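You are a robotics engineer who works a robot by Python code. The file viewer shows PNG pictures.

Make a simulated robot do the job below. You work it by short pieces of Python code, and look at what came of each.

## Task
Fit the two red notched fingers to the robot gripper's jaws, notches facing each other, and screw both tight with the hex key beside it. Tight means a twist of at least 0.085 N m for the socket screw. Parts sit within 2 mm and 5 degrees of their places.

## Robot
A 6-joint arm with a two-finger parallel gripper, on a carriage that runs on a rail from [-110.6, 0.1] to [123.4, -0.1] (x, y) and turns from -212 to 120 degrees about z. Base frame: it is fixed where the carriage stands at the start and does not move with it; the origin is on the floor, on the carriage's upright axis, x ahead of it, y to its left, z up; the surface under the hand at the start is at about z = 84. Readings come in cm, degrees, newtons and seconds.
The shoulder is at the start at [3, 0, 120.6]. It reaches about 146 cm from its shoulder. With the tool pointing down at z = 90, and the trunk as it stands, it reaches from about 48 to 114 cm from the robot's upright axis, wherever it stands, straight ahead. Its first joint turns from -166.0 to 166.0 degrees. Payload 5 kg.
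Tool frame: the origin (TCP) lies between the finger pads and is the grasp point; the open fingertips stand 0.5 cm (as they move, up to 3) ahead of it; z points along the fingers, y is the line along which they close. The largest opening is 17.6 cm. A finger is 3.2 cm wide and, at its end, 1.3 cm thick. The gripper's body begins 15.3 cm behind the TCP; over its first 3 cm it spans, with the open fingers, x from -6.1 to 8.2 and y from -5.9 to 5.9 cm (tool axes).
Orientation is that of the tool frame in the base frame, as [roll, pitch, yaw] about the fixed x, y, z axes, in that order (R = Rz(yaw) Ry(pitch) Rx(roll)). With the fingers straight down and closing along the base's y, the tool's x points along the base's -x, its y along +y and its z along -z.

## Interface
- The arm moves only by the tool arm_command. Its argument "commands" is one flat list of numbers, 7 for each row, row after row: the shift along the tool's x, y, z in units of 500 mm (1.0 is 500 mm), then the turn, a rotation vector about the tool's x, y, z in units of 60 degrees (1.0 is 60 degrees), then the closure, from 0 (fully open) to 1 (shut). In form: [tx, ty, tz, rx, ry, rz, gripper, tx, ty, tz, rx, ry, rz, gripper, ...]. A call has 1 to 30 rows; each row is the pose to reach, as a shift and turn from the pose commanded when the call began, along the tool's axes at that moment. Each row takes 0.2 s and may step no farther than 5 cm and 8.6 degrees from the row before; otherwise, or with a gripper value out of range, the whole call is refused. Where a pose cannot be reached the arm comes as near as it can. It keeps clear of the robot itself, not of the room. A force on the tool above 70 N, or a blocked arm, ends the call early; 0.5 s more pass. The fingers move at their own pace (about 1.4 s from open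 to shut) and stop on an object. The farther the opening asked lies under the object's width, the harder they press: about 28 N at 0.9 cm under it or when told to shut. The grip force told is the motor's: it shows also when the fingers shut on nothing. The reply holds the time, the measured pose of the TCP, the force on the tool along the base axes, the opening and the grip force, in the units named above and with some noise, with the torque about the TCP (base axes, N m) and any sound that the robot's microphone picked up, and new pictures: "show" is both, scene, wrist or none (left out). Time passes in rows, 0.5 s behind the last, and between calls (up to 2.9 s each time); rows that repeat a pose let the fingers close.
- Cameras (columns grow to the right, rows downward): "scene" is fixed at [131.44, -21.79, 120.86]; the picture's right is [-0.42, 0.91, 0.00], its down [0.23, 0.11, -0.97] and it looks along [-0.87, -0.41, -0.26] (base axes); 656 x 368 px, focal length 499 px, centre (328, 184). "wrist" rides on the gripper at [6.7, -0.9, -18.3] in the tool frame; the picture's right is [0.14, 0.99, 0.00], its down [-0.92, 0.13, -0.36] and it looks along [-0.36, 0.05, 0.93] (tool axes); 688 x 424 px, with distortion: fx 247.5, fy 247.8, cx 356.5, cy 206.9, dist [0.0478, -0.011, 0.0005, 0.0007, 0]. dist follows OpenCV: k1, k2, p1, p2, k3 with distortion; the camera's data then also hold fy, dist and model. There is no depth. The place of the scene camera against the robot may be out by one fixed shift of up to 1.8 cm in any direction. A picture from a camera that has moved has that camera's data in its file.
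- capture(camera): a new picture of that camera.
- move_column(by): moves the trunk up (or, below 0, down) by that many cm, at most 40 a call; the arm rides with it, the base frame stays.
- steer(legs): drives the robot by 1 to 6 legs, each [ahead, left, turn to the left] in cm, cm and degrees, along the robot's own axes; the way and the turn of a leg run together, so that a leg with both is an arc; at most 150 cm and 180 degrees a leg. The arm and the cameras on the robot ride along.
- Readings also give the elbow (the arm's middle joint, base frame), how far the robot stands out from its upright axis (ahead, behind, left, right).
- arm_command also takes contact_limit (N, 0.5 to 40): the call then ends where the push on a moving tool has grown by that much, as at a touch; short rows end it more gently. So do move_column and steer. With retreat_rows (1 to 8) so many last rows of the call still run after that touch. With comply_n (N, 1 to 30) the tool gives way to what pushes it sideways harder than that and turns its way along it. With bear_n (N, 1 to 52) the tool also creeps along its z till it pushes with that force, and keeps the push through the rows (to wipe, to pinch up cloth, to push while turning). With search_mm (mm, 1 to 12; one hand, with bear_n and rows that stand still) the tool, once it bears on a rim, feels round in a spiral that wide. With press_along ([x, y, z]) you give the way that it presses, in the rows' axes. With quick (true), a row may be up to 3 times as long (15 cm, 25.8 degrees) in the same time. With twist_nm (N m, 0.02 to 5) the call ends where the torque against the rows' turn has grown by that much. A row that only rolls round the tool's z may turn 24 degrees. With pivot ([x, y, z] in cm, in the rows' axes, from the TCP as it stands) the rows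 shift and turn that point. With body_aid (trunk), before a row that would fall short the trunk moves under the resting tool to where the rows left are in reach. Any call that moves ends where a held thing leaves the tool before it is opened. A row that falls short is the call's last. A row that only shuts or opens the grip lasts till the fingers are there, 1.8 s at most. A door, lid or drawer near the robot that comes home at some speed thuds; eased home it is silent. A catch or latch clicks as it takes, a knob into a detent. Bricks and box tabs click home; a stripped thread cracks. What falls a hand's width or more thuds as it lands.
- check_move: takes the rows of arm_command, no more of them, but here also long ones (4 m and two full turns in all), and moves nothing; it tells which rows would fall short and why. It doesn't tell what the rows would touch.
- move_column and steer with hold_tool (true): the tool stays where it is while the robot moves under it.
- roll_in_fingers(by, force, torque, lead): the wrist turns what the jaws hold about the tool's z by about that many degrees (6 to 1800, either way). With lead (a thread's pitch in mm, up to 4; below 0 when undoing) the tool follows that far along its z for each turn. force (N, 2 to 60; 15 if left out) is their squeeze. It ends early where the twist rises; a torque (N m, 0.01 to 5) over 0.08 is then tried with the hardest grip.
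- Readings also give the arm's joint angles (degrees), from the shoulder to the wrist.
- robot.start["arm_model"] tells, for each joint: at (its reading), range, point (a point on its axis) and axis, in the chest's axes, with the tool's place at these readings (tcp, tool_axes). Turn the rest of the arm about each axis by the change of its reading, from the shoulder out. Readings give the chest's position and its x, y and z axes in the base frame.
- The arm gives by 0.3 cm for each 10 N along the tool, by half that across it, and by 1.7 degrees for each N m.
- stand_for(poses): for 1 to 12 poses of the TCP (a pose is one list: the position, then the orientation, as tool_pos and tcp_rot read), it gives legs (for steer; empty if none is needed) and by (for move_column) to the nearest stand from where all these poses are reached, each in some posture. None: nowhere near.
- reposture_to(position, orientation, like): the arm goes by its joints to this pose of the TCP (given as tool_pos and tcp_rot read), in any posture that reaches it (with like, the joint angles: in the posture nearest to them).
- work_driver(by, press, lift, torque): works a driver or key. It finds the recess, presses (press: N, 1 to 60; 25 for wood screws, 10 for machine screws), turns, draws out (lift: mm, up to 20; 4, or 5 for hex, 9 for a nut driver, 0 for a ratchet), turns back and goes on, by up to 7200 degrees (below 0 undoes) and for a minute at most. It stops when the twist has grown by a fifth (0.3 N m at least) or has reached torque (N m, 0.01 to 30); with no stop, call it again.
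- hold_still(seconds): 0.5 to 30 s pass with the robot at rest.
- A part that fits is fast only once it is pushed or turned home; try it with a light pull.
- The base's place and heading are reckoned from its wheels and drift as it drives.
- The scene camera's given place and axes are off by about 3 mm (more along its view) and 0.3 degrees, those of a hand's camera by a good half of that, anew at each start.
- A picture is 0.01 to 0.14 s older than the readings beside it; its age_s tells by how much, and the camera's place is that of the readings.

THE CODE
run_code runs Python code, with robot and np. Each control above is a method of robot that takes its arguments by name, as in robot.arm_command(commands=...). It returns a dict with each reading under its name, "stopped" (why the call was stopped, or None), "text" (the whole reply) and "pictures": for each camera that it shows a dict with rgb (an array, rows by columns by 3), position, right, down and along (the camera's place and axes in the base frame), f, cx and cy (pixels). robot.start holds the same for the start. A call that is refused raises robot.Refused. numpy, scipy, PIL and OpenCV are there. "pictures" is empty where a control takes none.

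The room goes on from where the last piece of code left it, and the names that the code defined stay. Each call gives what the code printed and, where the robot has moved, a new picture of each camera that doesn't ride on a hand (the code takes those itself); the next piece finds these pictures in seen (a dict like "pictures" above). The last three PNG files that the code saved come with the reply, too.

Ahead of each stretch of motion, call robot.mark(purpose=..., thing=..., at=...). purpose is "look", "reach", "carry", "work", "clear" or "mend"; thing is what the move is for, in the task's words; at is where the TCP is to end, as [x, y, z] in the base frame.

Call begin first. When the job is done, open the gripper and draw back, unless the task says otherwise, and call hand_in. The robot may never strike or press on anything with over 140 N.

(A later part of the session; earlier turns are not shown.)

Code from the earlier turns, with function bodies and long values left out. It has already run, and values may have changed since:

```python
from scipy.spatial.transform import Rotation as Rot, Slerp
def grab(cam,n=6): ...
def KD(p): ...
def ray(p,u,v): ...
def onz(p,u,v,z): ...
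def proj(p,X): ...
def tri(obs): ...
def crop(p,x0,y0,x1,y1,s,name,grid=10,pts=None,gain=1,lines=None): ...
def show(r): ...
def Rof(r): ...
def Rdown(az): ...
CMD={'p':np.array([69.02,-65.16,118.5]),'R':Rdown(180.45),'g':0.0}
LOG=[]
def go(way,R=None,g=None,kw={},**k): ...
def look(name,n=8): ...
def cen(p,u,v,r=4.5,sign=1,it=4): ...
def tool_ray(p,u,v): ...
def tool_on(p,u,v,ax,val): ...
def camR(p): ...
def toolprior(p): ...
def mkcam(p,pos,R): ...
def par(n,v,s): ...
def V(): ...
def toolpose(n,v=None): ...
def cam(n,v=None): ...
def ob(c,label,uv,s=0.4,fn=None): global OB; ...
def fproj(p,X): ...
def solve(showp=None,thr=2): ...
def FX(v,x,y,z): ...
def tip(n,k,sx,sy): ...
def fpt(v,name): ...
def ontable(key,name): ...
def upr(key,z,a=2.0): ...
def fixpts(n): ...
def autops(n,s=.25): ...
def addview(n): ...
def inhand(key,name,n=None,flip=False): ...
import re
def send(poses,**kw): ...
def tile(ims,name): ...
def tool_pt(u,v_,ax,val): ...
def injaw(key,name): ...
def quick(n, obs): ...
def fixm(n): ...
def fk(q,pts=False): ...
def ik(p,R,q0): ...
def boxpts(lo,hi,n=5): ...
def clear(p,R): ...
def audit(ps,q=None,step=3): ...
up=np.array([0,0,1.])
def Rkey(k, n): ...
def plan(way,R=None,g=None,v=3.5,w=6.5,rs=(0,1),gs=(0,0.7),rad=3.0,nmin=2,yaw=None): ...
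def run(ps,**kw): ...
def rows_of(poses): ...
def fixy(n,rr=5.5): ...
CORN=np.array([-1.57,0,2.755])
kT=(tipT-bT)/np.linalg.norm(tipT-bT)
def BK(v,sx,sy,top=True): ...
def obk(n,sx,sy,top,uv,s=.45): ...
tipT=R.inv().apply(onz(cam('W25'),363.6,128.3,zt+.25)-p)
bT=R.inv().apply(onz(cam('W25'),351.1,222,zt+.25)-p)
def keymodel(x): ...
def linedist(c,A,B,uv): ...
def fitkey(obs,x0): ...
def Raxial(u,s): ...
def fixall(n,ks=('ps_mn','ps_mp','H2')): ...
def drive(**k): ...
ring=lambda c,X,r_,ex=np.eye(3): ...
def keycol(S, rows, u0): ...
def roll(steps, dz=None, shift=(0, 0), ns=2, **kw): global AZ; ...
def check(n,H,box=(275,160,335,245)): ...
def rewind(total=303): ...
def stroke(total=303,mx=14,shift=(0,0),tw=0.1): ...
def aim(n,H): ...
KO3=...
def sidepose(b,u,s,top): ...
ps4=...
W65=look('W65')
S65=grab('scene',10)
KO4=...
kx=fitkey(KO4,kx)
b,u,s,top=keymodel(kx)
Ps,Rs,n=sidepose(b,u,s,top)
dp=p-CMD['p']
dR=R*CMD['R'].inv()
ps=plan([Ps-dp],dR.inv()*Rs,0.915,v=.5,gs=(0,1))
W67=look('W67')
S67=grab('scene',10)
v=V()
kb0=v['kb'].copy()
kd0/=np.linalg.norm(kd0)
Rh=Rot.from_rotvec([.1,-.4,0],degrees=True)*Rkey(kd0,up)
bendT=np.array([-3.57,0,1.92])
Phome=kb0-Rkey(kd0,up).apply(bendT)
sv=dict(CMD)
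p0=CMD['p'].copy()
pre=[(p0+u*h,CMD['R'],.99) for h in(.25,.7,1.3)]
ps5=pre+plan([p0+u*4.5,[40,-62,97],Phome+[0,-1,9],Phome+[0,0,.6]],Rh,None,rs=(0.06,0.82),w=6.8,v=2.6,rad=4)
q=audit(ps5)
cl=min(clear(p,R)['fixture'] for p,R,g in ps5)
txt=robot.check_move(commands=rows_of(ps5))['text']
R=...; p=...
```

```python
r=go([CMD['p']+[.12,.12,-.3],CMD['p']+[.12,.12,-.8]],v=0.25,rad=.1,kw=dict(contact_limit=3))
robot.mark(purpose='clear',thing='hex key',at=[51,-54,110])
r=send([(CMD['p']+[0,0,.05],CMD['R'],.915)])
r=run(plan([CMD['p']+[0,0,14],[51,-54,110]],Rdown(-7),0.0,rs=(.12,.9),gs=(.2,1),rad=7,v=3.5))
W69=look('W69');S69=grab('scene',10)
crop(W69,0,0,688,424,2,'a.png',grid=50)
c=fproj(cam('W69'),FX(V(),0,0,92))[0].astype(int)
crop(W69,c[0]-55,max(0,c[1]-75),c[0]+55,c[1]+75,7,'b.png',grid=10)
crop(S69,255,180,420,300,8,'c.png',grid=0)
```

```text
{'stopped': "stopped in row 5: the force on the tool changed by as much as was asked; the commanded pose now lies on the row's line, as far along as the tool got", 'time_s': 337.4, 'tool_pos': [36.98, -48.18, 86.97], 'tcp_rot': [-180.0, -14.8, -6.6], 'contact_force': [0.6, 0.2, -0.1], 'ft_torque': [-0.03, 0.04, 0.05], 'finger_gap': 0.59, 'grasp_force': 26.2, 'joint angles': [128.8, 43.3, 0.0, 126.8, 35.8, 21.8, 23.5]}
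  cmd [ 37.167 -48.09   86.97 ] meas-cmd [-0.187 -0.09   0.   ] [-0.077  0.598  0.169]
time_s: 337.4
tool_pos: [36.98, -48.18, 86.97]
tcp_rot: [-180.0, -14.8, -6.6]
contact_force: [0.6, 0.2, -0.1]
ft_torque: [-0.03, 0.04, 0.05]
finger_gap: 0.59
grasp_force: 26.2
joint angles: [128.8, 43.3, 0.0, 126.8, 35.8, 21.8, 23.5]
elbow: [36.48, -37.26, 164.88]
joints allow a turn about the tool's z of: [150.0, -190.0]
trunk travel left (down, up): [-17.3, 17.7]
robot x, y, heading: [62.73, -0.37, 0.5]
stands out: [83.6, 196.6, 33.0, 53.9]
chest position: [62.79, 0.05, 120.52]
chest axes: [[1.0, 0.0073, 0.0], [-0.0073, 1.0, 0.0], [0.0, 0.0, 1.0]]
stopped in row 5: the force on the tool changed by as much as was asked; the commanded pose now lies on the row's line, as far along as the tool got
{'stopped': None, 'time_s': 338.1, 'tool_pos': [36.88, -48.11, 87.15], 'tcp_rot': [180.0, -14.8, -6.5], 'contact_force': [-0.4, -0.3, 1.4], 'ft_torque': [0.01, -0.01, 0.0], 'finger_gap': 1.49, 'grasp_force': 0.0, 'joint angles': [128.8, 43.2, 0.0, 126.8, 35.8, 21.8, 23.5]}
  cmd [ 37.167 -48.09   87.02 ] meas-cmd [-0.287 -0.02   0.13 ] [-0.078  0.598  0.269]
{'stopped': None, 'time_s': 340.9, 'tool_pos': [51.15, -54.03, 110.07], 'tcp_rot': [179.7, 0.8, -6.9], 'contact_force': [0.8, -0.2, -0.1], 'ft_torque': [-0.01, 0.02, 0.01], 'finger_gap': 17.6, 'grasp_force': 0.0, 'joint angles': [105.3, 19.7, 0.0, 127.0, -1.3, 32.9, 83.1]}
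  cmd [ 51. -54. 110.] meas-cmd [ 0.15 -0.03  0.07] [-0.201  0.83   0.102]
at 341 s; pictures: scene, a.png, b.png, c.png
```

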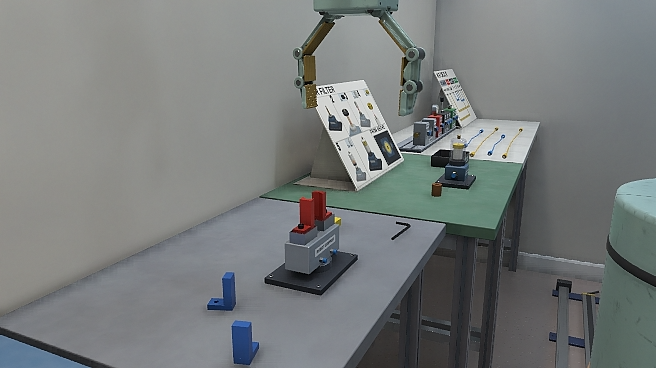

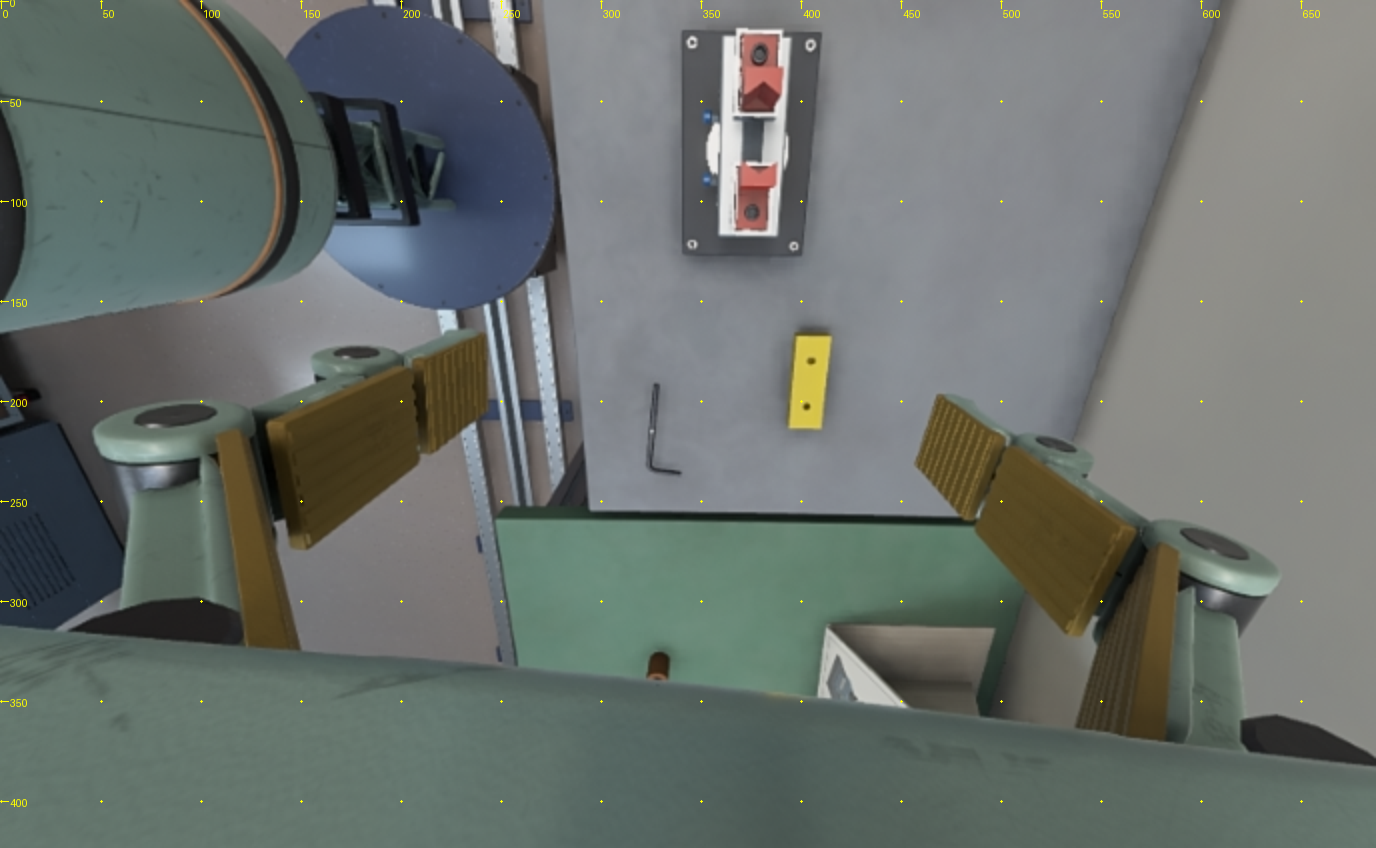

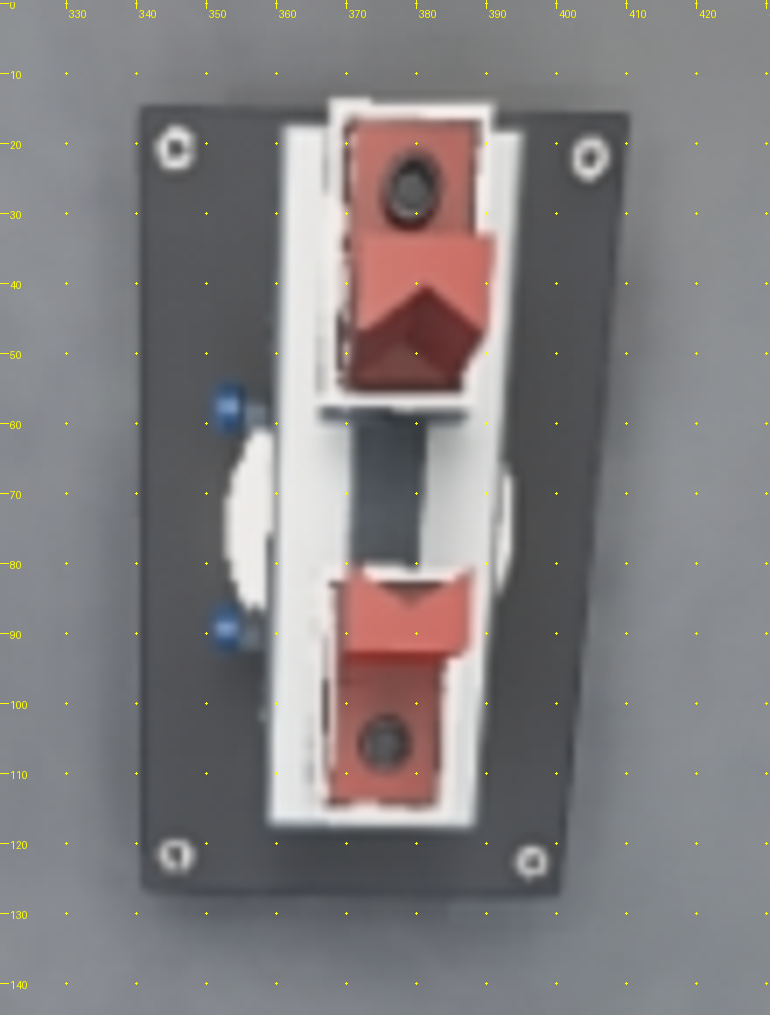

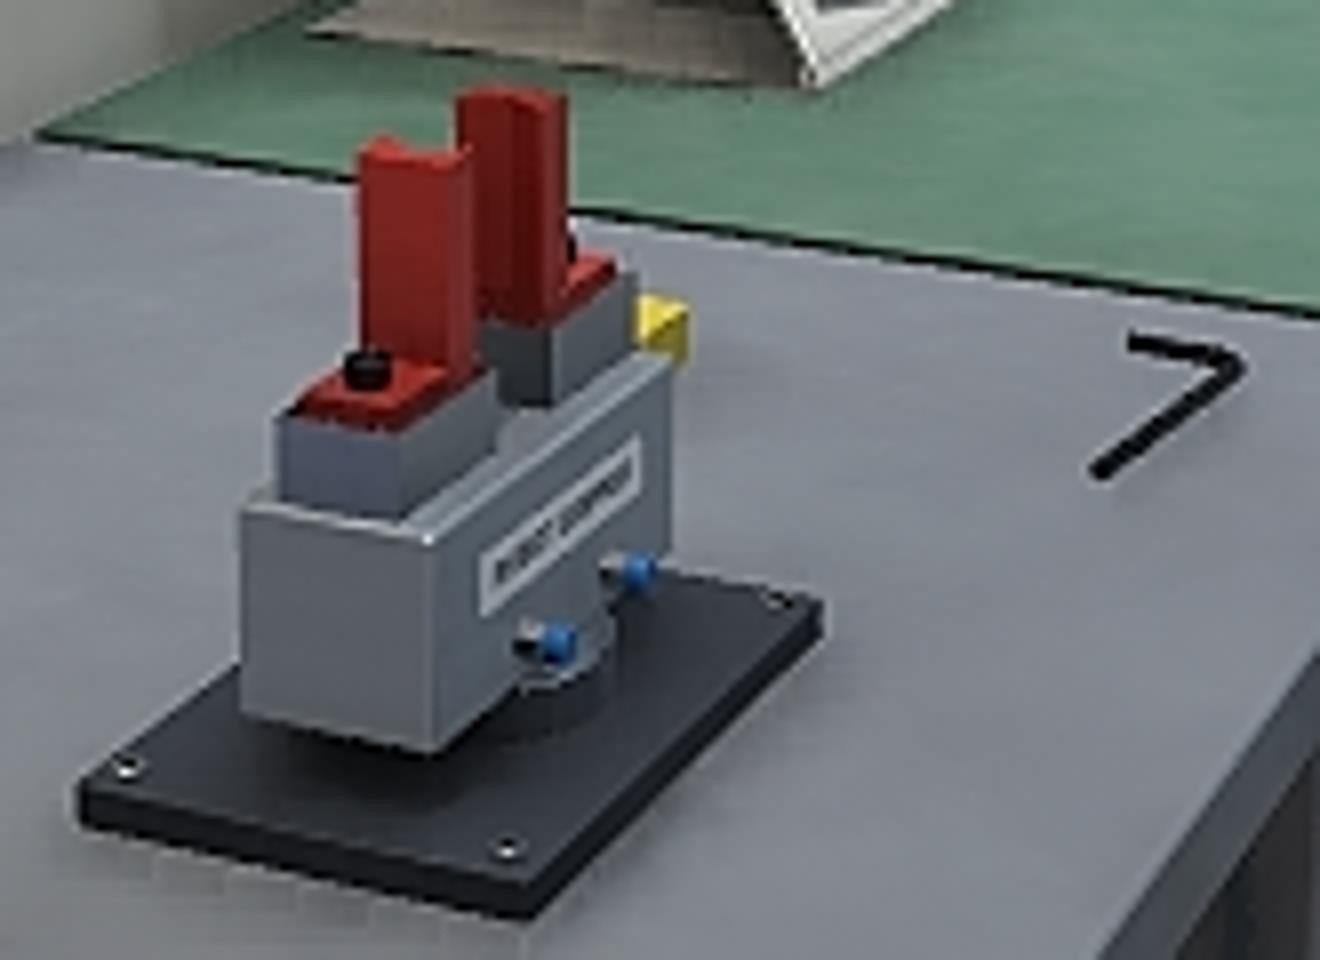

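```python
p,R=fixall('W69',('ps_mn','ps_mp','ps_pn','ps_pp'));v=V();c=cam('W69');ztop=v['hole'][1]+v['fd'][5]
for nm,sx,notch,l,r_ in(('+x',1,(381.3,40.2),(371.8,32.8),(391.3,33)),('-x',-1,(379,86.2),(369.3,92.6),(387.3,92.8))):
    N=onz(c,*notch,ztop);e=onz(c,*l,ztop)-onz(c,*r_,ztop)
    print(nm,'notch off (cm)',(N-FX(v,sx*(v['hole'][0]-v['fd'][6]),0,ztop))[:2],'turn',round(np.degrees(np.arctan2(e[1],e[0]))-90,1))
print('key tip off',onz(c,328,191,v['table'][0]+.25)-v['ktip'],'bend off',onz(c,324.5,234.3,v['table'][0]+.25)-v['kb'])
print([l[1]['text'] for l in LOG if re.search('sound|crack|thud|click',l[1]['text'])])
```

```text
view W69 [-0.037 -0.021  0.007 -0.054  0.078 -0.029] res [ 0.122  0.083 -0.164  0.027 -0.032 -0.09   0.117  0.088]
+x notch off (cm) [-0.035  0.022] turn 0.3
-x notch off (cm) [-0.023  0.016] turn 0.3
key tip off [ 0.014 -0.005 -0.003] bend off [ 0.047 -0.164  0.002]
[]
at 341 s; pictures: none, as the robot has not moved
```

Request:
hand_in()

```text
Handed in.
```

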